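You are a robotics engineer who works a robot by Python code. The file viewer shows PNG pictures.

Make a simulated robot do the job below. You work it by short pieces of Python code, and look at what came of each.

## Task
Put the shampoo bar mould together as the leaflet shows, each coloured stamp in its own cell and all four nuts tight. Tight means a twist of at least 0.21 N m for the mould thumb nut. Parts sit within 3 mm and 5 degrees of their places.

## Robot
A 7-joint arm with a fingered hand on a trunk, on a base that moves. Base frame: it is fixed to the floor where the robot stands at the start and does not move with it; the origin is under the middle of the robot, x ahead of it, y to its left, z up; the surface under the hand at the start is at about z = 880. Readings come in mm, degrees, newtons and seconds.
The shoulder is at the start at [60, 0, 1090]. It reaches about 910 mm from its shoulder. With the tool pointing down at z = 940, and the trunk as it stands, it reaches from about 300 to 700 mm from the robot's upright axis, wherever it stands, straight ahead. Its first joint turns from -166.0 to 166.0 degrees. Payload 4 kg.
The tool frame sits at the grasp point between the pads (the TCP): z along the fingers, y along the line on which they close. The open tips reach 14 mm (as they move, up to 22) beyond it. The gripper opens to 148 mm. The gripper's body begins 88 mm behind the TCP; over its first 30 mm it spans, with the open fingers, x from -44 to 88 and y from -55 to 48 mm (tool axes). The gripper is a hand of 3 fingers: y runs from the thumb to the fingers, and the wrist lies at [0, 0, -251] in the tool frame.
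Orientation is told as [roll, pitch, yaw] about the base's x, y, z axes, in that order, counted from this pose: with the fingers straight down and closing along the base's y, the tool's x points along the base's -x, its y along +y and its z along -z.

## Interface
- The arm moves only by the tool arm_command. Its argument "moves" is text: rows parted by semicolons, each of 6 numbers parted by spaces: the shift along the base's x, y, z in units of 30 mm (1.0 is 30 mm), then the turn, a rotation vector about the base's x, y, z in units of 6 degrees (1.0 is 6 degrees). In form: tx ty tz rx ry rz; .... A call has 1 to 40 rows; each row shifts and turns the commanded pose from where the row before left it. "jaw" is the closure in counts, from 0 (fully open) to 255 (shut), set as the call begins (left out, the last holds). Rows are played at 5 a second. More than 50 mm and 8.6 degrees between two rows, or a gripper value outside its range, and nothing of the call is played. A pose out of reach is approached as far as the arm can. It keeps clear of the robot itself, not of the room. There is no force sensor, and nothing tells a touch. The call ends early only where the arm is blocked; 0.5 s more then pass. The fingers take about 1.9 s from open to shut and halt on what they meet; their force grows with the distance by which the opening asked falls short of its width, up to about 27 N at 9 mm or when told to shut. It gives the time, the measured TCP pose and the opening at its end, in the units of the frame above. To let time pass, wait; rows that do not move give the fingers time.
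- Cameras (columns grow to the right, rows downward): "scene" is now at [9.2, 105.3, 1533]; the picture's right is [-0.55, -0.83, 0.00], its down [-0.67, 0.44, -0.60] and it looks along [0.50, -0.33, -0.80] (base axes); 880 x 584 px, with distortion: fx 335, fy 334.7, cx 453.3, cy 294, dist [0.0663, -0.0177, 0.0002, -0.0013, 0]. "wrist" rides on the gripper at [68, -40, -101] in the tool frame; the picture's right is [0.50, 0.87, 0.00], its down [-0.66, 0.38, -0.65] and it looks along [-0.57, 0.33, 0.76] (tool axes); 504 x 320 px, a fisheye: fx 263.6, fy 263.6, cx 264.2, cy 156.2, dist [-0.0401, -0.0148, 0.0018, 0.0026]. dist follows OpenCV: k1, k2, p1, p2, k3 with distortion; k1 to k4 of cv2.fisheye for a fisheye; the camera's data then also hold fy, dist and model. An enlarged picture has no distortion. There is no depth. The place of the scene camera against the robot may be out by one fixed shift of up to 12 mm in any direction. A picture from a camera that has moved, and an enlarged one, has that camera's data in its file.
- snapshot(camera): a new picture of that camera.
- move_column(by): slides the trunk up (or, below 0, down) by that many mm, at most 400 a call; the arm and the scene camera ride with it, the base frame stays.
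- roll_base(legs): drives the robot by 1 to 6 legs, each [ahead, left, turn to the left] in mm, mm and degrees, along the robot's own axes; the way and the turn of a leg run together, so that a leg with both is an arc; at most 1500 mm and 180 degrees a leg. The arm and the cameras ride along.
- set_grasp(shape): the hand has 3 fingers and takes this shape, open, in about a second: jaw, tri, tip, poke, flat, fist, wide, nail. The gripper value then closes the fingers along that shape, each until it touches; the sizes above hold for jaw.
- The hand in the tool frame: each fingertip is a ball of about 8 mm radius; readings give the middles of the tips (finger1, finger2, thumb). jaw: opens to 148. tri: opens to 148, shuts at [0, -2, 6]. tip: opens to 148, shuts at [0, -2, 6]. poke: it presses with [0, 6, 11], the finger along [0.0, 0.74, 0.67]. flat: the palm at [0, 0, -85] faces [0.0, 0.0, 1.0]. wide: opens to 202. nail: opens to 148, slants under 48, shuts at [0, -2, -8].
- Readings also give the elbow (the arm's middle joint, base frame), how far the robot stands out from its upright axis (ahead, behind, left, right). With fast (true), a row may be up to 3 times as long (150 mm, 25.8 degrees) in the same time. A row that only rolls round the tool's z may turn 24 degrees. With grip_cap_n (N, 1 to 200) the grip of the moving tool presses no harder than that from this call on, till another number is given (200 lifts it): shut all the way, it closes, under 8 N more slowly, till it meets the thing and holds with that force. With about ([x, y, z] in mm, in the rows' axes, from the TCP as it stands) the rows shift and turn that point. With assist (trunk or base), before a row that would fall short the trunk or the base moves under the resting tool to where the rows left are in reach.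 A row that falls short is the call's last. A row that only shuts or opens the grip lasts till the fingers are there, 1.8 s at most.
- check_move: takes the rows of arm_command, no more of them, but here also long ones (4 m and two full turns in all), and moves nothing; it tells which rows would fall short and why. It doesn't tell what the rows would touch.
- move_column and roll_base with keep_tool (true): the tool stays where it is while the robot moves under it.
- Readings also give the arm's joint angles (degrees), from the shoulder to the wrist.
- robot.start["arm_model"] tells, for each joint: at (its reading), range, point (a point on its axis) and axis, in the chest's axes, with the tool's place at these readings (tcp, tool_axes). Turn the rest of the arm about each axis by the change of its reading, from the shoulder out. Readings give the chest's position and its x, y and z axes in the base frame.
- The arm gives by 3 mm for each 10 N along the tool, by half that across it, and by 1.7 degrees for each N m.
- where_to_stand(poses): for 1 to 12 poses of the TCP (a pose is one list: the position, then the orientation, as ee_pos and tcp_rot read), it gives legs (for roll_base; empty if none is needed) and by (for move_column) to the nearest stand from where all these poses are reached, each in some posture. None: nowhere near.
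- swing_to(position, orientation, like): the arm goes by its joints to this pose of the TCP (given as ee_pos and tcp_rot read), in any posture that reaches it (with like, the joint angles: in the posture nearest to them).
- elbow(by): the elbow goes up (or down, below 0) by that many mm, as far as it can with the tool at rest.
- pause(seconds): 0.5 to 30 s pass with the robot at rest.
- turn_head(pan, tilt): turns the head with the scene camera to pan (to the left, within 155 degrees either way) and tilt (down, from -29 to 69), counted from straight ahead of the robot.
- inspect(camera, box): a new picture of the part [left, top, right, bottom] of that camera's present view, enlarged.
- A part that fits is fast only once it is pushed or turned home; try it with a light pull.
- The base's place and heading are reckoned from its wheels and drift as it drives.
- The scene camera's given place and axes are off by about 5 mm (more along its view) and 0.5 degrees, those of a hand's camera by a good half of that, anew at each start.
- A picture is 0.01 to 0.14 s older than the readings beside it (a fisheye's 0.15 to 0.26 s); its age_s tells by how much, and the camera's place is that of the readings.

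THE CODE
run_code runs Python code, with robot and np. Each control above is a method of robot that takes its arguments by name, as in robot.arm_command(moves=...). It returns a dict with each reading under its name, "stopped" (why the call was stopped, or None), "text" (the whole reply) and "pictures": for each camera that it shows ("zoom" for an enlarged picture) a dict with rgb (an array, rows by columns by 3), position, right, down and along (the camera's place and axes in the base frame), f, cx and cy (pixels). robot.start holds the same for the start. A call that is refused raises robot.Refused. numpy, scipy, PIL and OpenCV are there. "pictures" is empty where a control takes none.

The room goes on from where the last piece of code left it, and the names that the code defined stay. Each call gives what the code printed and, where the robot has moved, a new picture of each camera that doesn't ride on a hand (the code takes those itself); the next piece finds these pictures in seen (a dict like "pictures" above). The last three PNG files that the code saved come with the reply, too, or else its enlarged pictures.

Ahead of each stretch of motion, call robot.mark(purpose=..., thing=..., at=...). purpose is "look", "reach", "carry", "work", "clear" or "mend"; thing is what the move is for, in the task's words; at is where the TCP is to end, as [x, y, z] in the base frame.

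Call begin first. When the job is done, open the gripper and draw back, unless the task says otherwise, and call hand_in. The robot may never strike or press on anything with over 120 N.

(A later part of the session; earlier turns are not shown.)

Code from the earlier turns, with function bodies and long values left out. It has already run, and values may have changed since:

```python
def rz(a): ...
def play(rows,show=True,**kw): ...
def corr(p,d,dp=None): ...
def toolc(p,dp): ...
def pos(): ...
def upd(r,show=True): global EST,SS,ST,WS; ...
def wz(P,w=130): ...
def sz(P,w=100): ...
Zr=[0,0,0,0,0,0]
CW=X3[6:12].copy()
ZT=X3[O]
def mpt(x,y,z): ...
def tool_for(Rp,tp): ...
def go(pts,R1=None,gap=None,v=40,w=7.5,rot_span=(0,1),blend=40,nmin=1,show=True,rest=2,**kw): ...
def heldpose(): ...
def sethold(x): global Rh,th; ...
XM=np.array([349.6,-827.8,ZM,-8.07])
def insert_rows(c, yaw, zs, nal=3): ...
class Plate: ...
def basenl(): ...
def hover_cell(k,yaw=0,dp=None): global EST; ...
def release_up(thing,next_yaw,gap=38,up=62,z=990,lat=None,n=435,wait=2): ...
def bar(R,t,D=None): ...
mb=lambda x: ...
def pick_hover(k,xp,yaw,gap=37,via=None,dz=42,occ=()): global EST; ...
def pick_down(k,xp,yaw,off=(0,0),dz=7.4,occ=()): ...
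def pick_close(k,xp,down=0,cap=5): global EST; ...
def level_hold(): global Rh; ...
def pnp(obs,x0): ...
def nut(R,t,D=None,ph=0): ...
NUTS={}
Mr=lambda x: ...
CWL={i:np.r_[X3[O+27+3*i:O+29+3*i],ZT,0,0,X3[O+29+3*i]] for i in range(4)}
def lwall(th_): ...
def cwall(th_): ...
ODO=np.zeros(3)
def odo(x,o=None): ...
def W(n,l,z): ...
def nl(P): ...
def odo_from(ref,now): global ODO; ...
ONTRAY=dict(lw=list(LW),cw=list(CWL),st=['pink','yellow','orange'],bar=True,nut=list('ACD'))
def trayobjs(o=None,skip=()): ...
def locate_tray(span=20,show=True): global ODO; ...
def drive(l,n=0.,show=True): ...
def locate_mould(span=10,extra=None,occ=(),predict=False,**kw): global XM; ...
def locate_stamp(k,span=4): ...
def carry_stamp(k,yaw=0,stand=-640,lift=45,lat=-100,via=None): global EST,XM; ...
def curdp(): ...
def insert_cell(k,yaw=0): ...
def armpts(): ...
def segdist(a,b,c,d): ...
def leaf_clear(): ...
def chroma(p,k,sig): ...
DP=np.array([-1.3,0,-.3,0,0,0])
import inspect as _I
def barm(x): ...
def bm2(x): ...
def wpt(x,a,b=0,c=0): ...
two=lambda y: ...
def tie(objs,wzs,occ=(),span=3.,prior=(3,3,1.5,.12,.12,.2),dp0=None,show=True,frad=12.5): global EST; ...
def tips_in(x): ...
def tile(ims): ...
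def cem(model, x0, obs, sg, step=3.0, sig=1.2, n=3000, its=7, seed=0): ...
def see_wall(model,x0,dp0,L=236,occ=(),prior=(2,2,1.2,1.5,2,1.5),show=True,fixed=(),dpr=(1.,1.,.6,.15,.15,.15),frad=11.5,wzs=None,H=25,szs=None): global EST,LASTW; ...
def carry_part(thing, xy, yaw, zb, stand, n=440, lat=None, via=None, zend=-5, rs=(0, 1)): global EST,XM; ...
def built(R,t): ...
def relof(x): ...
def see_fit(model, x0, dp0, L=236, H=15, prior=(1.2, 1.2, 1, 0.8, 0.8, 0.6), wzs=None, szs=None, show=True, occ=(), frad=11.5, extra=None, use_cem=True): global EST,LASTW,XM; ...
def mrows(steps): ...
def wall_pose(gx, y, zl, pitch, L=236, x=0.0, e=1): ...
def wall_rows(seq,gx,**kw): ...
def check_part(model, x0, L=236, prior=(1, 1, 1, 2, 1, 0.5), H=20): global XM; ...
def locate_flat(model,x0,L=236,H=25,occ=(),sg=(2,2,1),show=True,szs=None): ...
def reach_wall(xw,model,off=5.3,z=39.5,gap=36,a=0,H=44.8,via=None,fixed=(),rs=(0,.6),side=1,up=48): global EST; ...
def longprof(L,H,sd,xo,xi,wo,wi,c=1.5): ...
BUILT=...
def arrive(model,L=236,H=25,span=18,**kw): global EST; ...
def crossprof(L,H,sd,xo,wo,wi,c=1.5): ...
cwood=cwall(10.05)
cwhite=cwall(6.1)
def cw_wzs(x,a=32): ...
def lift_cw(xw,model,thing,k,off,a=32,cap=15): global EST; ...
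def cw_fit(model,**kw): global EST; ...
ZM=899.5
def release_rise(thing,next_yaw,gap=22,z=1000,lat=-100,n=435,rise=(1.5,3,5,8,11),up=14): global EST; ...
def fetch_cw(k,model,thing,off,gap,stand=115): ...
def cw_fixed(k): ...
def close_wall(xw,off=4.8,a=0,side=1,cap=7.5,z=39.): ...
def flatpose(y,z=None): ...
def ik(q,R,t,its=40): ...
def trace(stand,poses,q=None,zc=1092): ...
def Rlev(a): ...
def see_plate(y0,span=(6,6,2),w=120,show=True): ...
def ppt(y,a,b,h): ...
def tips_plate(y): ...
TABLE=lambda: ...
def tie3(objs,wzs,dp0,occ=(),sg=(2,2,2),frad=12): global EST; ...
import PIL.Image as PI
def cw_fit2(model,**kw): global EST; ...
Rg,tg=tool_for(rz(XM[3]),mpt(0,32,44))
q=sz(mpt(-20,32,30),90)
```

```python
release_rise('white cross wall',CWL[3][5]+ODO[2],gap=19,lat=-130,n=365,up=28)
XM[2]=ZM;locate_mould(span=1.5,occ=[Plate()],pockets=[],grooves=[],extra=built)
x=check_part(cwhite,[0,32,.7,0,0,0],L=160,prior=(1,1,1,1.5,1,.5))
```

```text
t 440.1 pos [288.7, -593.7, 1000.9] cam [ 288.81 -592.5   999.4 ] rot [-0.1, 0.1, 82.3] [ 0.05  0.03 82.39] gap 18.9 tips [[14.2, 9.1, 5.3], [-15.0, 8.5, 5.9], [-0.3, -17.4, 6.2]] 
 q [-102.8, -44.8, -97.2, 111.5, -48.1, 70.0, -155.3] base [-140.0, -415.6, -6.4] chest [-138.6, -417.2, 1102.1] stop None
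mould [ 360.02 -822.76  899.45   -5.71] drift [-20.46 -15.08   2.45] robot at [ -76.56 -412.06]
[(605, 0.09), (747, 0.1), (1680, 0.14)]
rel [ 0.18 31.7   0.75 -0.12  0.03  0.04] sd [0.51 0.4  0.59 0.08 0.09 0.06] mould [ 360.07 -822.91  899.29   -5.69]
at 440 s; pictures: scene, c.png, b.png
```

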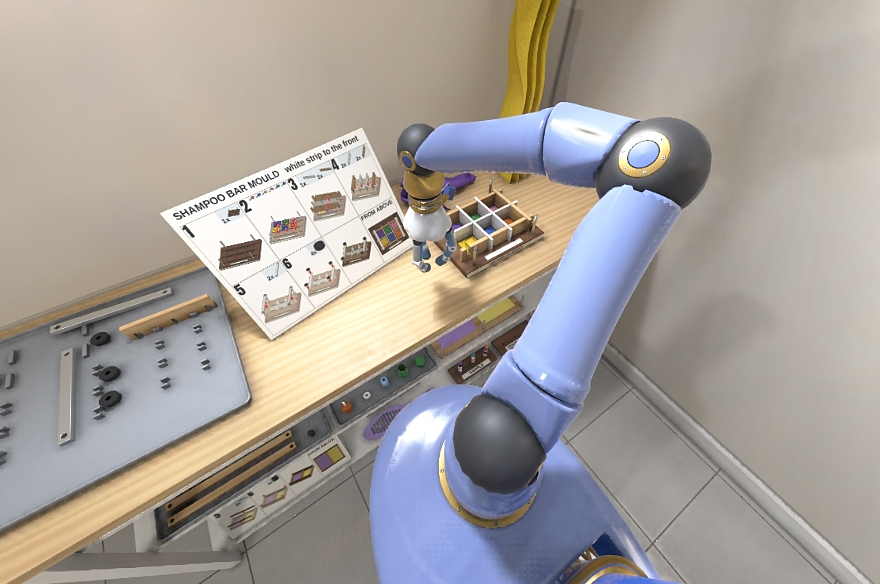

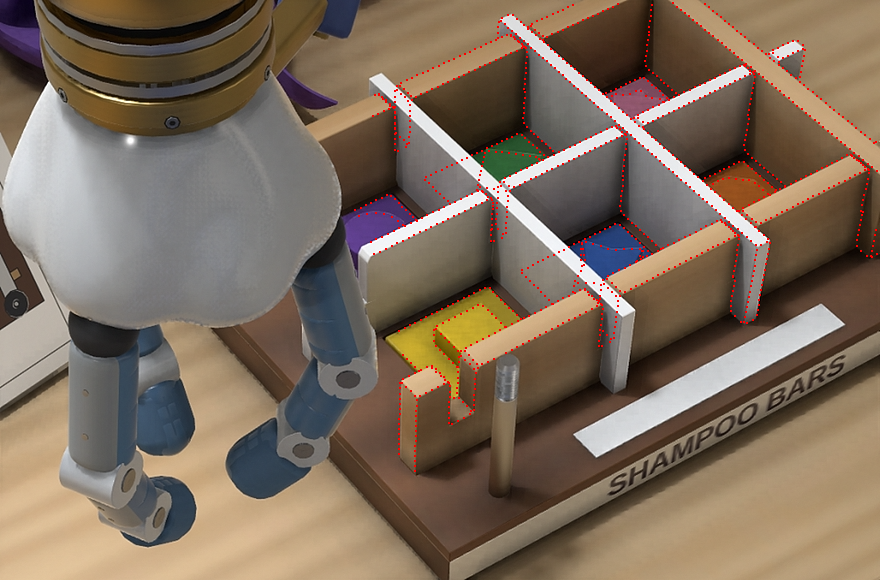

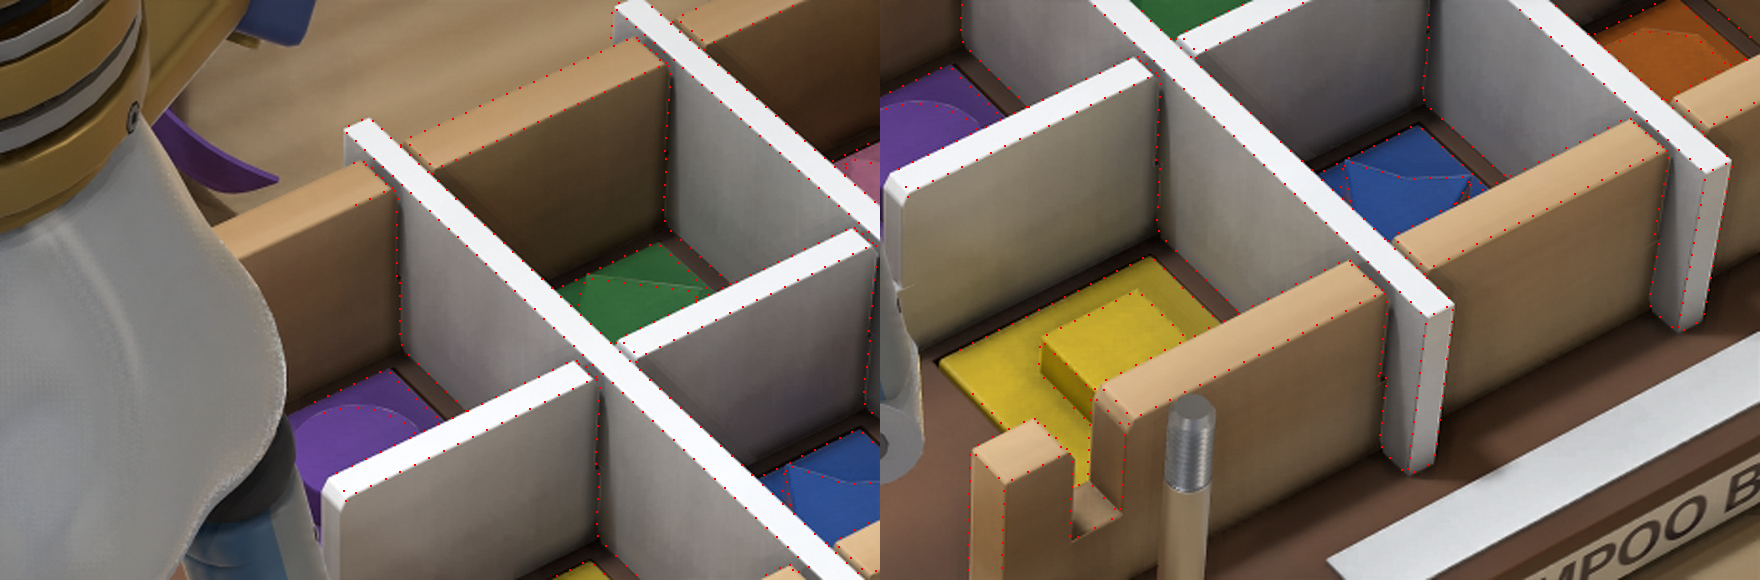

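```python
BUILT.append((cwhite,np.array([.2,31.8,.75,0,0,0])))
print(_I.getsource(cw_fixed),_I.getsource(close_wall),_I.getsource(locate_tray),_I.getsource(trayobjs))
xw=fetch_cw(3,cwood,'wooden cross wall',5.2,32);print(xw,nl(xw[:3]),basenl());leaf_clear()
```

```text
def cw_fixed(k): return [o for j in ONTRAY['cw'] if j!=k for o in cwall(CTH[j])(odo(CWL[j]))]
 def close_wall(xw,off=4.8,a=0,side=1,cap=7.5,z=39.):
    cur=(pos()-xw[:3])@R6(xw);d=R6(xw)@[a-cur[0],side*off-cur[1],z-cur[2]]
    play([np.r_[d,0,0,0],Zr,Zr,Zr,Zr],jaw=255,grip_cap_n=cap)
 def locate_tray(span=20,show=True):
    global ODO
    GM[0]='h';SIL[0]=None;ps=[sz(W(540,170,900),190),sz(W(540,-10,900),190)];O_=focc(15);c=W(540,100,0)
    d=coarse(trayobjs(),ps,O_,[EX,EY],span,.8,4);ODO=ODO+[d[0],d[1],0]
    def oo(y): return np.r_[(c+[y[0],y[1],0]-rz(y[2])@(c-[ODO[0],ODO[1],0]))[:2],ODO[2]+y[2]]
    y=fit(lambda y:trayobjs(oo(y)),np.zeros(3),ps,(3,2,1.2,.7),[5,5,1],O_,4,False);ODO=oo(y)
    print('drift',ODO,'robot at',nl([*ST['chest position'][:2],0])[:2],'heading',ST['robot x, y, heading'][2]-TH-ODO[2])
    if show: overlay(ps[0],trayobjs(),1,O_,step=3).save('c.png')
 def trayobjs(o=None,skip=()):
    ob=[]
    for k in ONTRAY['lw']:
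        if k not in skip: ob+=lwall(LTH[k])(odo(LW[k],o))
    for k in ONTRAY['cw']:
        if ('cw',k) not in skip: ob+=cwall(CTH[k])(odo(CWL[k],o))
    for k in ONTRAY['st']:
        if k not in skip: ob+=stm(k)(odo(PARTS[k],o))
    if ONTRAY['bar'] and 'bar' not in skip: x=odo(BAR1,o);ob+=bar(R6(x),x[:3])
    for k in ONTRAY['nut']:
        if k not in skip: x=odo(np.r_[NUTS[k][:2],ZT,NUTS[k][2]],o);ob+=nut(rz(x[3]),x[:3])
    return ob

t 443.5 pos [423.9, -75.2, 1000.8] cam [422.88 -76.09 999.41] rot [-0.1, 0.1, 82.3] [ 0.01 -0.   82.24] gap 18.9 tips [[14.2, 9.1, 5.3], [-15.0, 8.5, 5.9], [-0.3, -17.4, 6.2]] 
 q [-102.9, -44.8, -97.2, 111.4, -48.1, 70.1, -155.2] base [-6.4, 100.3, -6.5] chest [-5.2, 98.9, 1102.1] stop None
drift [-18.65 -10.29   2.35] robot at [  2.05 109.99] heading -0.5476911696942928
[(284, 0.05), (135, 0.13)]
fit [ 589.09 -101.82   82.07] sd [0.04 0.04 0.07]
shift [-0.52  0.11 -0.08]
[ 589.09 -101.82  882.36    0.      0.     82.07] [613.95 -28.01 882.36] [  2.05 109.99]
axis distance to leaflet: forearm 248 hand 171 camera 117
at 444 s; pictures: scene, c.png, b.png
```

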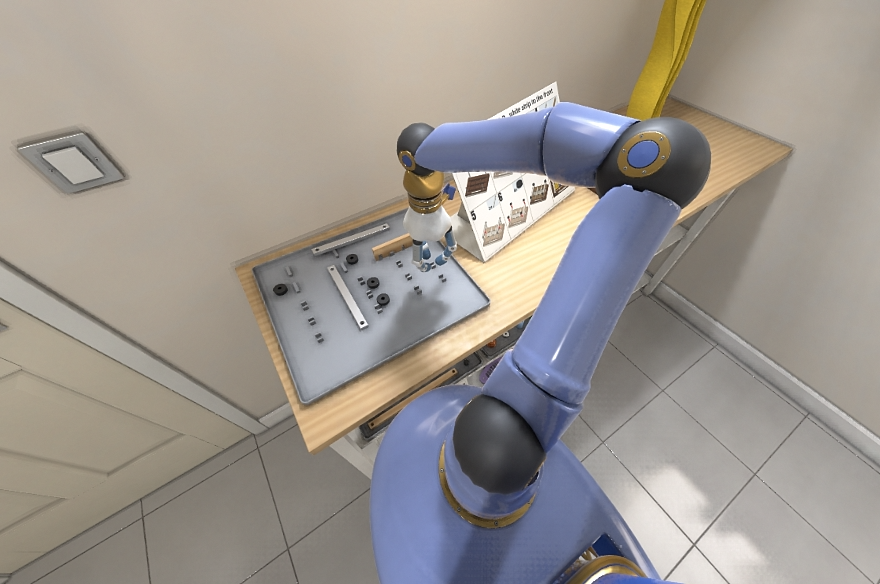

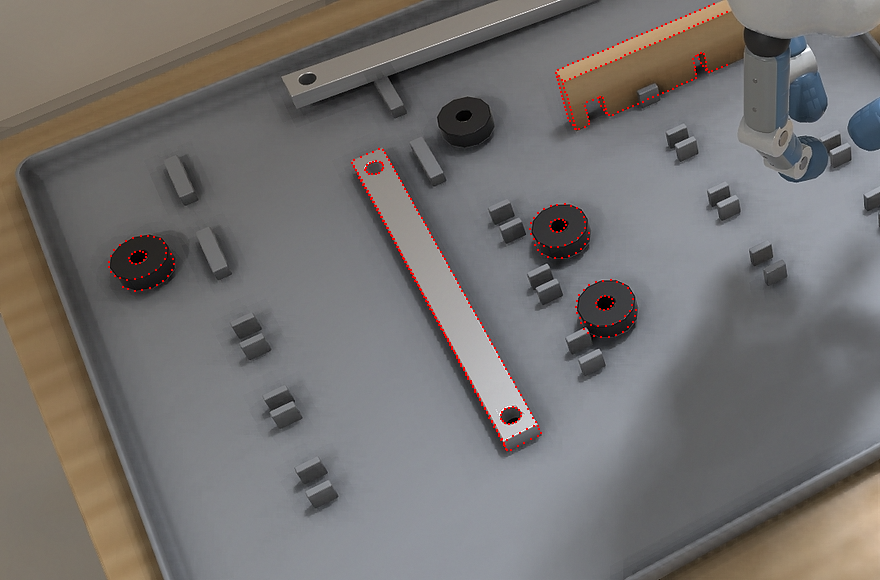

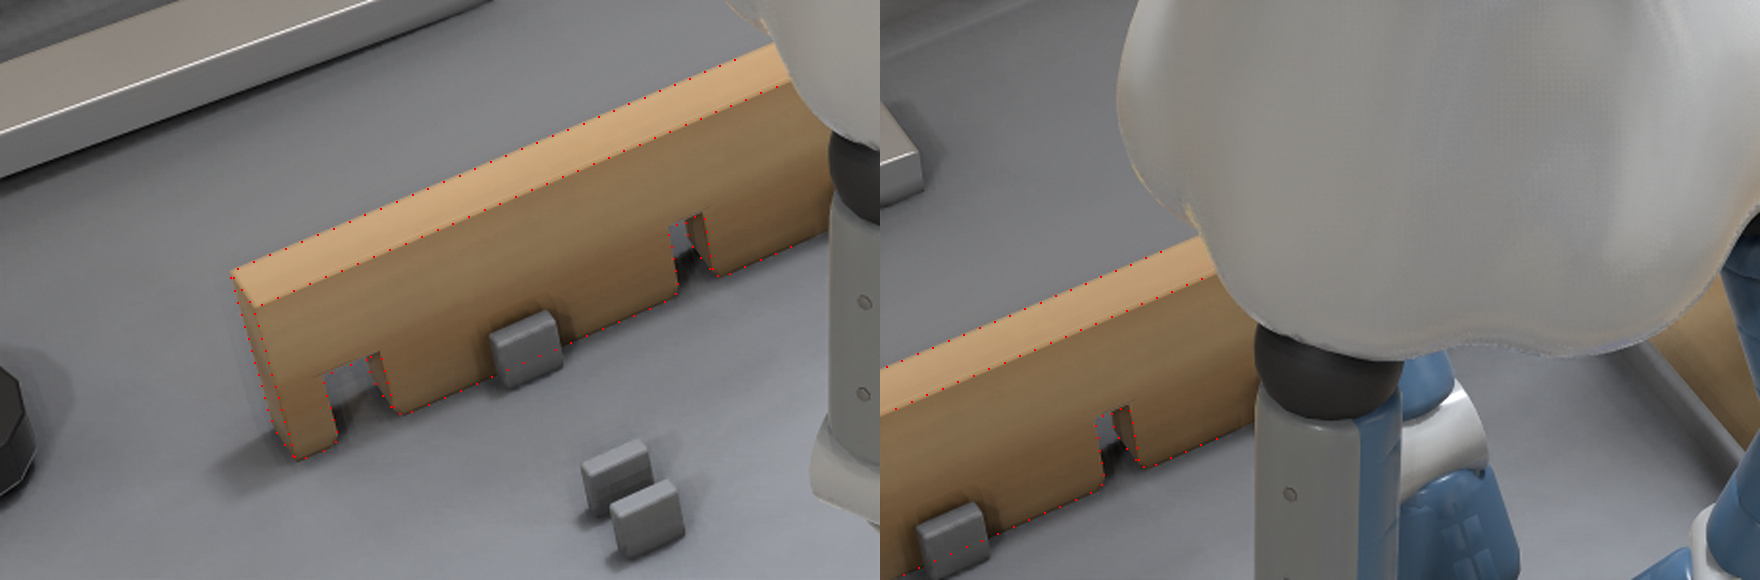

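```python
dp=reach_wall(xw,cwood,off=5.2,z=37.2,gap=32,a=31,H=30,up=44,fixed=cw_fixed(3));leaf_clear()
```

```text
t 446.4 pos [590.4, -70.6, 920.5] cam [590.2  -71.17 920.93] rot [0.0, 0.1, 82.3] [-0.02  0.13 82.32] gap 31.7 tips [[20.9, 11.8, 5.9], [-21.0, 11.5, 6.5], [-0.3, -24.3, 6.5]] 
 q [-136.1, -63.7, -115.2, 75.9, -57.3, 74.9, -157.2] base [-6.5, 100.0, -6.5] chest [-4.6, 100.4, 1101.0] stop None
[(182, 0.06), (139, 0.09)]
hand [-1.75  0.97 -0.8   0.04  0.11 -0.25] sd [0.07 0.17 0.24]
tool in wall [31.22  5.   37.76] [[10.3, 16.8, 31.9], [52.2, 16.5, 31.2], [31.5, -19.3, 31.2]] 0.010159363454221193
axis distance to leaflet: forearm 161 hand 153 camera 84
at 446 s; pictures: scene, a.png
```

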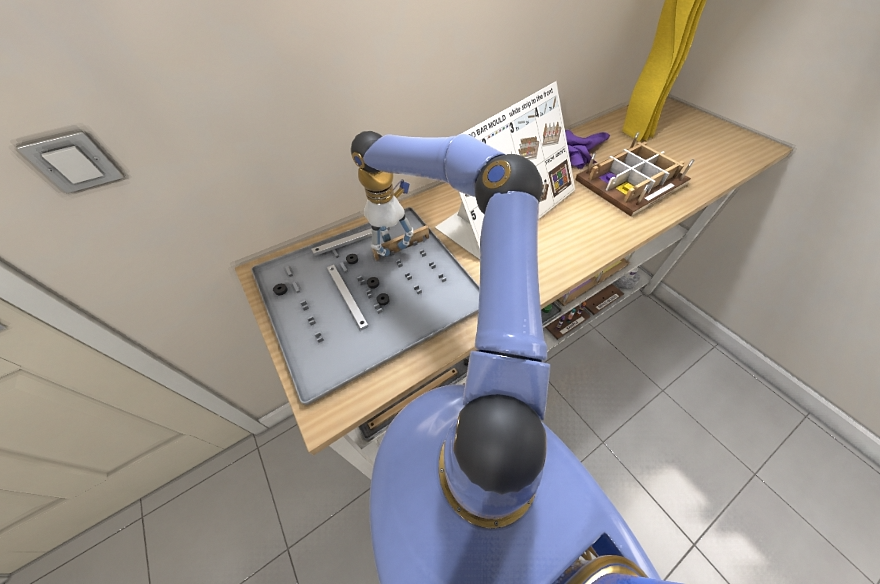

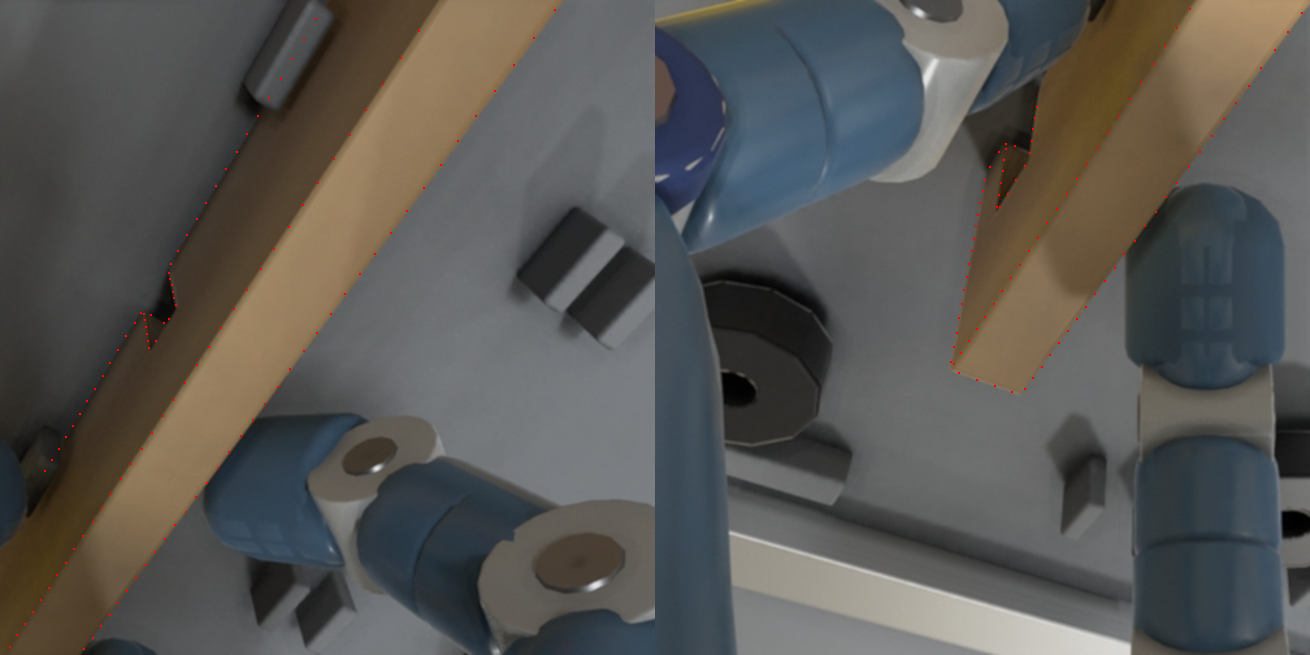

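```python
xB=odo(np.r_[NUTS['B'][:2],ZT,NUTS['B'][2]]);NUTB=(ODO.copy(),corr(wz(xB[:3]+[0,0,7],70),CW,dp) if False else wz(xB[:3]+[0,0,7],70),dp.copy(),sz(xB[:3]+[0,0,7],40))
close_wall(xw,off=5.0,a=31,z=37.4);EST=toolc(WS,dp);sethold(xw);print(tips_in(xw))
ONTRAY['cw'].remove(3);robot.mark(purpose='carry',thing='wooden cross wall',at=list(map(float,pos()+[0,0,50])))
play([Zr]+[[0,0,d,0,0,0] for d in (2,5,9,13,13,8)]+[Zr,Zr],jaw=255,grip_cap_n=13)
EST=toolc(WS,DP);x=heldpose();xh,dp=see_wall(cwood,x,DP,L=160,H=20,prior=(2.5,2.5,1.5,3,3,1.5),wzs=cw_wzs(x))
```

```text
t 448.3 pos [589.5, -70.0, 920.1] cam [589.87 -72.29 919.47] rot [-0.1, 0.1, 82.3] [ 0.    0.11 82.24] gap 11.6 tips [[8.0, 7.1, 4.1], [-5.8, 6.8, 3.9], [-0.1, -14.5, 5.9]] 
 q [-135.9, -63.7, -115.1, 76.2, -57.4, 74.7, -157.1] base [-6.5, 100.0, -6.5] chest [-4.5, 100.4, 1101.0] stop None
[[22.1, 12.3, 32.2], [35.9, 12.0, 32.4], [30.1, -9.3, 30.4]]
t 450.2 pos [591.4, -70.4, 970.8] cam [590.69 -70.91 971.33] rot [-0.1, 0.0, 82.3] [ 0.08 -0.06 82.31] gap 11.5 tips [[8.2, 4.6, 2.7], [-5.1, 4.8, 4.1], [-0.1, -14.5, 5.9]] 
 q [-135.8, -60.4, -112.1, 73.3, -54.9, 80.2, -158.7] base [-6.5, 100.0, -6.5] chest [-4.5, 100.4, 1101.0] stop None
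[(193, 0.03), (125, 0.06), (201, 0.06), (196, 0.07)]
part [588.28 -99.93 933.15   2.21   3.15  83.13] 
hand [-2.36  0.69 -0.72  0.12  0.27  0.07] in tool [29.56 -4.12 37.36] [-3.04 -1.65 -0.75] 
tips in part [[22.5, 10.2, 33.5], [35.7, 10.2, 31.7], [30.4, -9.1, 31.1]]
at 450 s; pictures: scene, a.png, b.png
```

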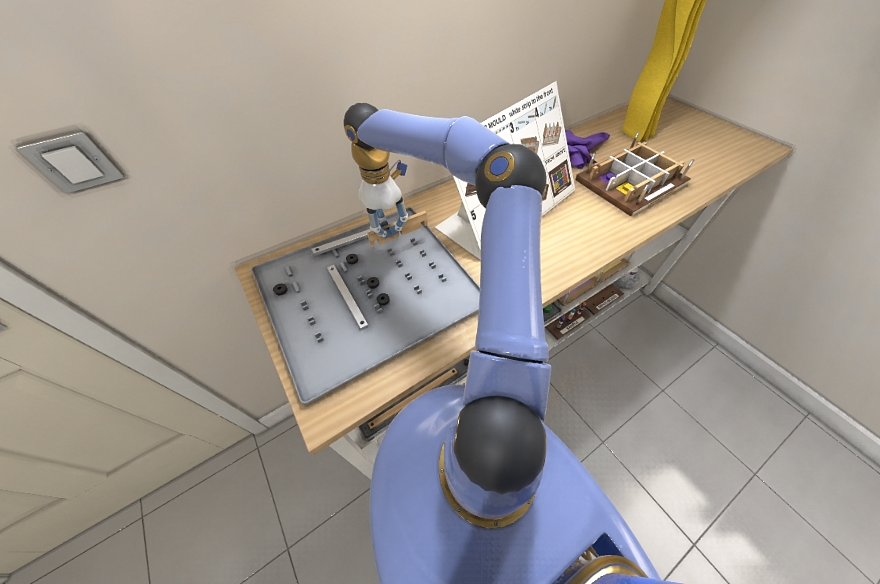

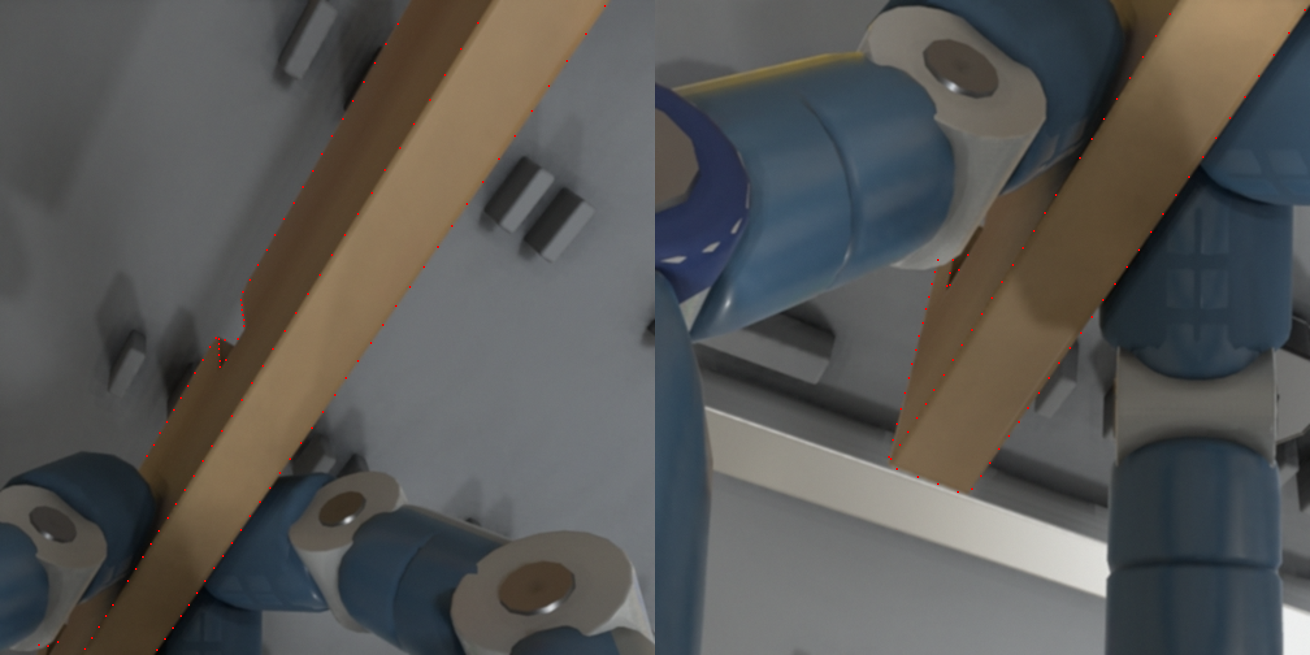

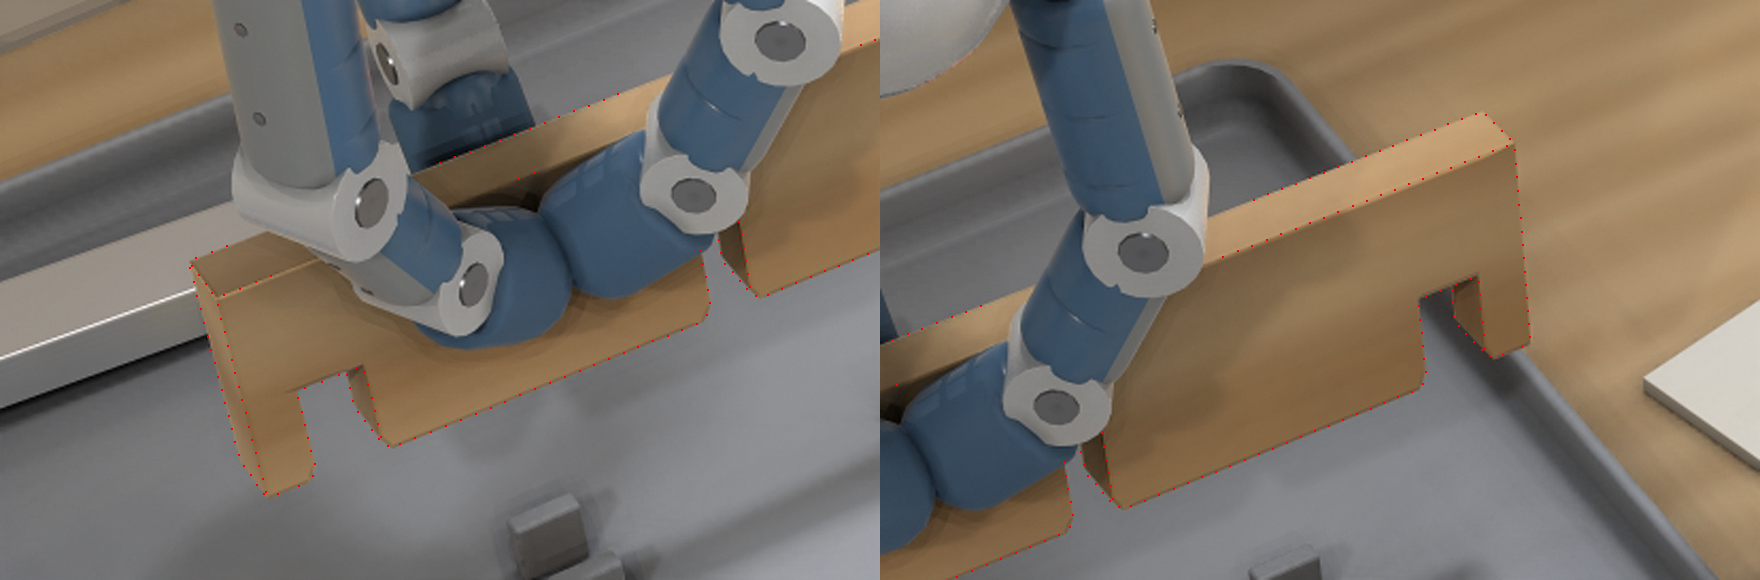

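```python
carry_part('wooden cross wall',(0,98),0,980,-565,n=400,zend=0)
x=heldpose();xh,dp=arrive(cwood,L=160,H=20,span=24,wzs=cw_wzs(x));print(relof(xh),basenl())
```

```text
12.9 [[8.2, 4.6, 2.7], [-5.1, 4.8, 4.1], [-0.1, -14.5, 5.9]] [-112.7, -23.8, -112.7, 114.2, -29.2, 61.2, -75.8]
t 458.2 pos [340.4, -724.0, 1014.6] cam [ 340.3  -723.26 1015.35] rot [-3.4, 1.7, -6.4] [-3.38  1.71 -6.37] gap 12.9 tips [[8.2, 4.6, 2.7], [-5.1, 4.8, 4.1], [-0.1, -14.5, 5.9]] 
 q [-112.7, -23.9, -112.7, 114.1, -29.2, 61.3, -75.9] base [-77.0, -587.6, -6.0] chest [-79.6, -588.2, 1102.0] stop None
mould [ 360.8  -821.58  899.6    -5.7 ] drift [-19.81 -13.97   2.46] robot at [  -1.08 -577.34]
[(188, 0.09), (123, 0.05), (103, 0.04), (241, 0.06)]
part [ 307.97 -727.31  978.93   -0.78   -1.03   -4.84] 
hand [-1.33 -0.1  -0.19  0.21  0.01 -0.1 ] in tool [29.24 -5.35 37.49] [-2.47 -2.89 -1.53] 
tips in part [[23.0, 10.8, 33.2], [36.2, 10.6, 31.2], [30.7, -8.6, 30.5]]
[-61.93  88.56  79.32  -0.67  -1.11   0.86] [  -1.08 -577.34]
at 458 s; pictures: scene, c.png, a.png, b.png
```

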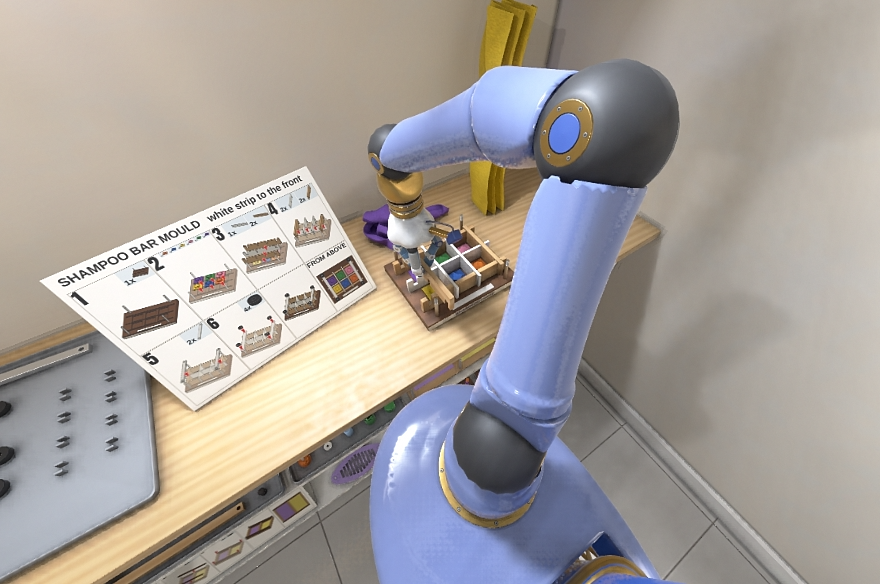

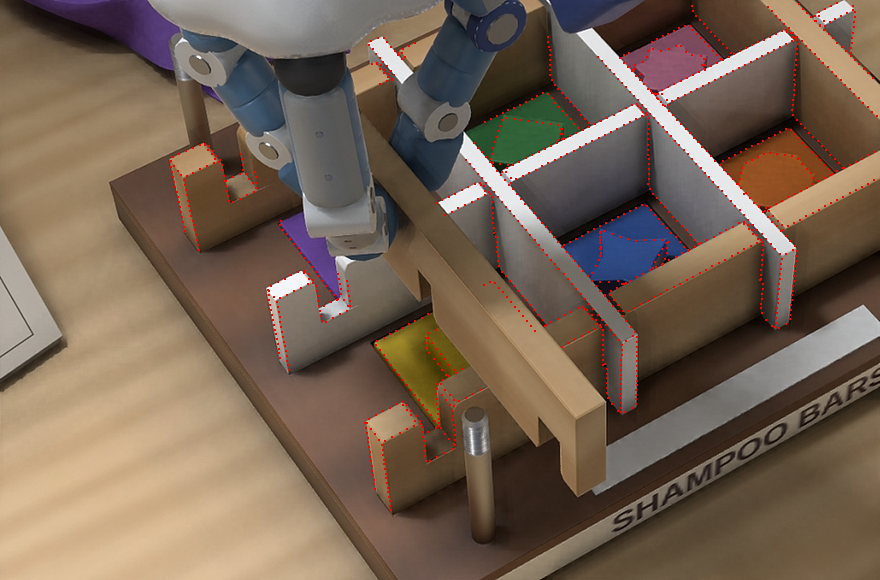

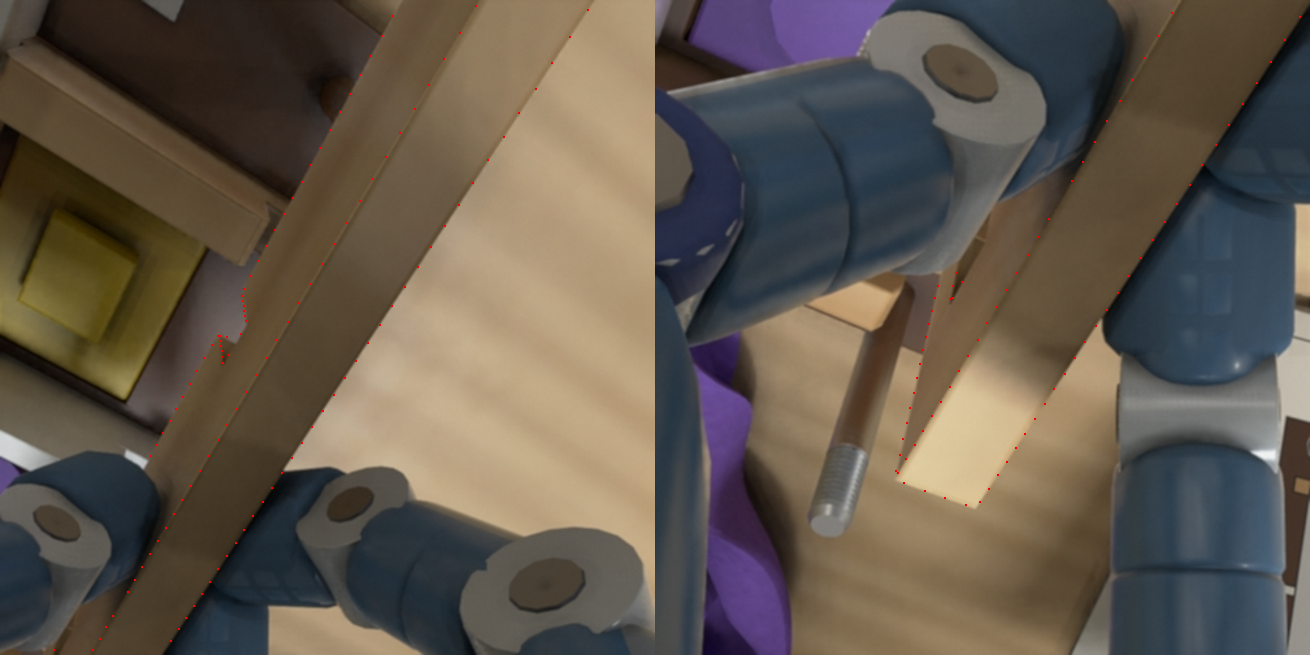

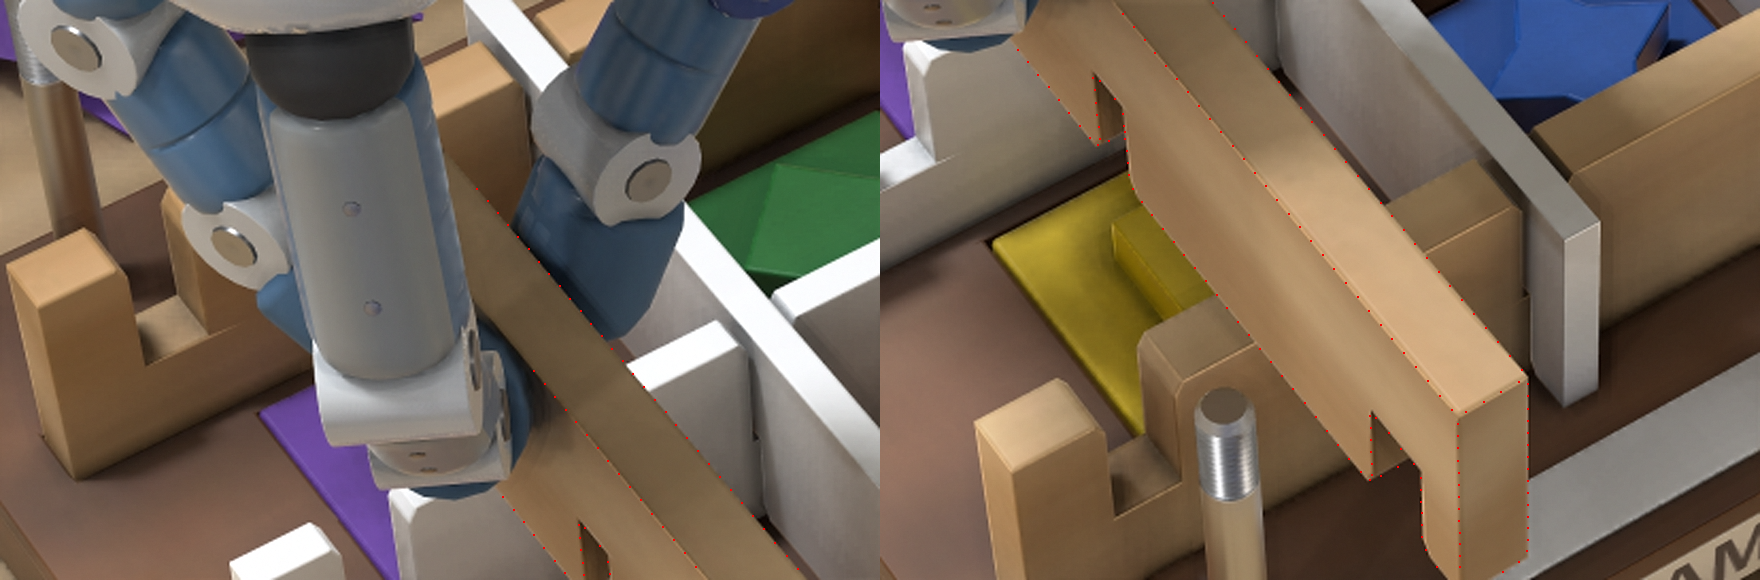

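```python
Rg,tg=tool_for(rz(XM[3]),mpt(0,98,44));go([tg+[0,0,36],tg],Rg,v=20,w=3,rot_span=(0,.6),blend=11);xh,dp,rel=cw_fit(cwood);leaf_clear()
```

```text
t 460.3 pos [403.2, -720.0, 979.9] cam [ 403.87 -721.53  978.87] rot [-2.8, 2.8, -7.3] [-2.81  2.71 -7.38] gap 12.9 tips [[8.2, 4.6, 2.7], [-5.1, 4.8, 4.1], [-0.1, -14.5, 5.9]] 
 q [-128.1, -37.0, -121.6, 102.6, -37.6, 64.7, -68.2] base [-77.0, -587.1, -6.0] chest [-79.4, -585.4, 1102.6] stop None
[(325, 0.08), (113, 0.06), (616, 0.09), (525, 0.07), (2011, 0.13)]
mould [ 360.7  -821.61  899.98   -5.68] hand [-1.98  1.17  0.67  0.35 -0.    0.04] 
in tool [28.82 -5.28 38.  ] [-2.35 -3.22 -1.47] 
in mould frame [ 0.18 98.8  43.26 -0.08 -0.43 -0.11] ends [[80.18, 98.65, 43.85], [-79.82, 98.95, 42.66]]
axis distance to leaflet: forearm 210 hand 110 camera 236
at 460 s; pictures: scene, a.png, b.png
```

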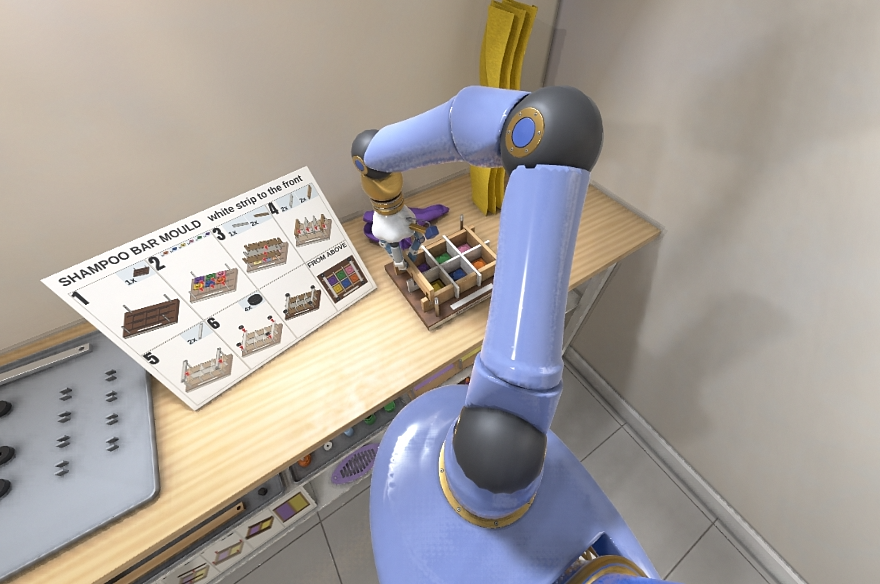

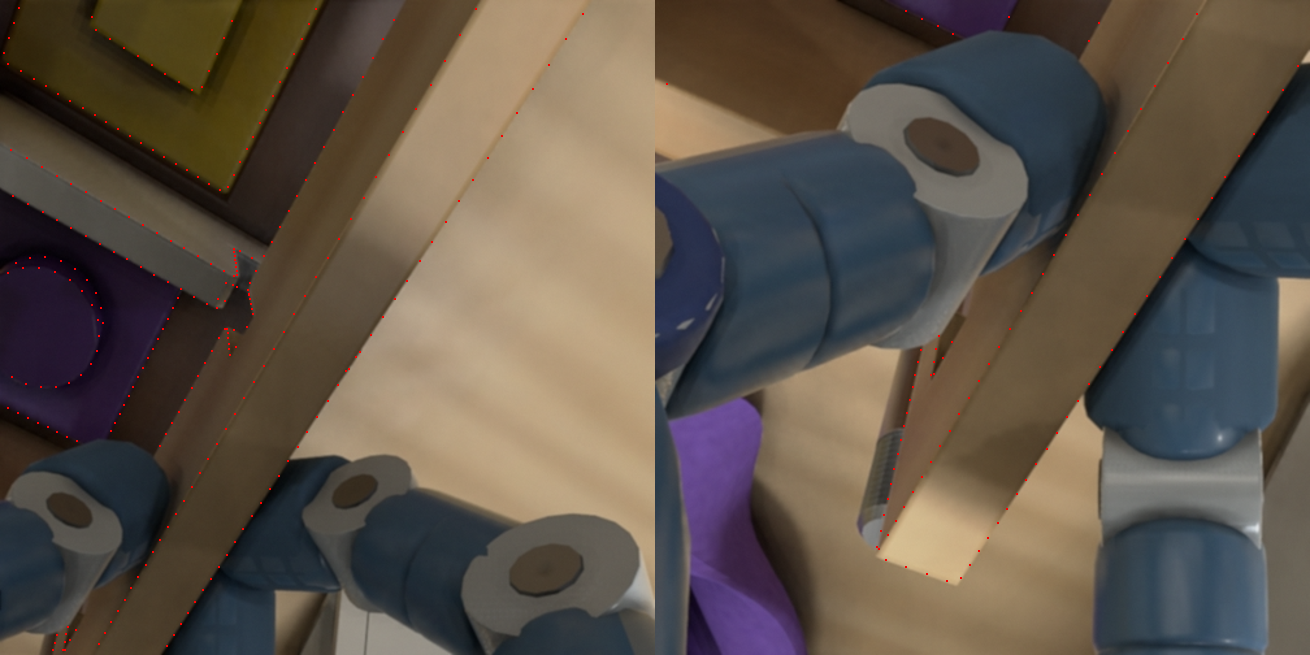

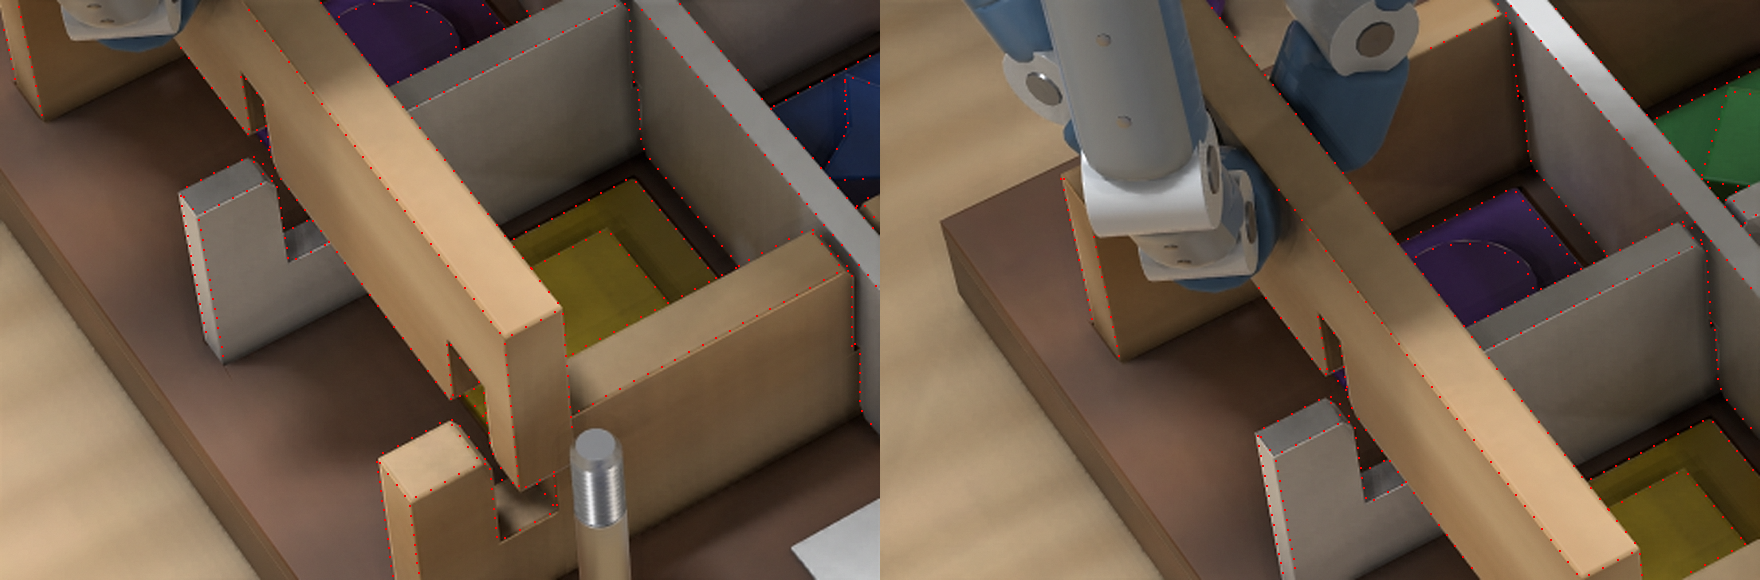

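```python
play(list(insert_rows((0,98),0,[40.8,36,31,26.5,23,20,17,14.5,13],nal=2))+[Zr,Zr])
xh,dp,rel=cw_fit(cwood)
```

```text
t 462.6 pos [404.3, -721.8, 947.9] cam [ 403.7  -721.14  948.98] rot [-2.5, 3.1, -7.3] [-2.49  3.05 -7.33] gap 12.9 tips [[8.2, 4.6, 2.7], [-5.1, 4.8, 4.1], [-0.1, -14.5, 5.9]] 
 q [-129.4, -40.3, -123.6, 103.7, -40.6, 62.0, -66.2] base [-77.0, -587.1, -6.0] chest [-79.5, -585.4, 1102.6] stop None
[(279, 0.09), (111, 0.06), (463, 0.12), (480, 0.1), (1848, 0.14)]
mould [ 360.62 -821.64  899.92   -5.68] hand [-1.39 -0.28  0.36  0.46  0.08  0.08] 
in tool [28.4  -5.26 38.46] [-2.17 -3.35 -1.5 ] 
in mould frame [ 0.91 98.05 12.82  0.17 -0.13  0.01] ends [[80.91, 98.06, 13.01], [-79.09, 98.03, 12.63]]
at 463 s; pictures: scene, a.png, b.png
```

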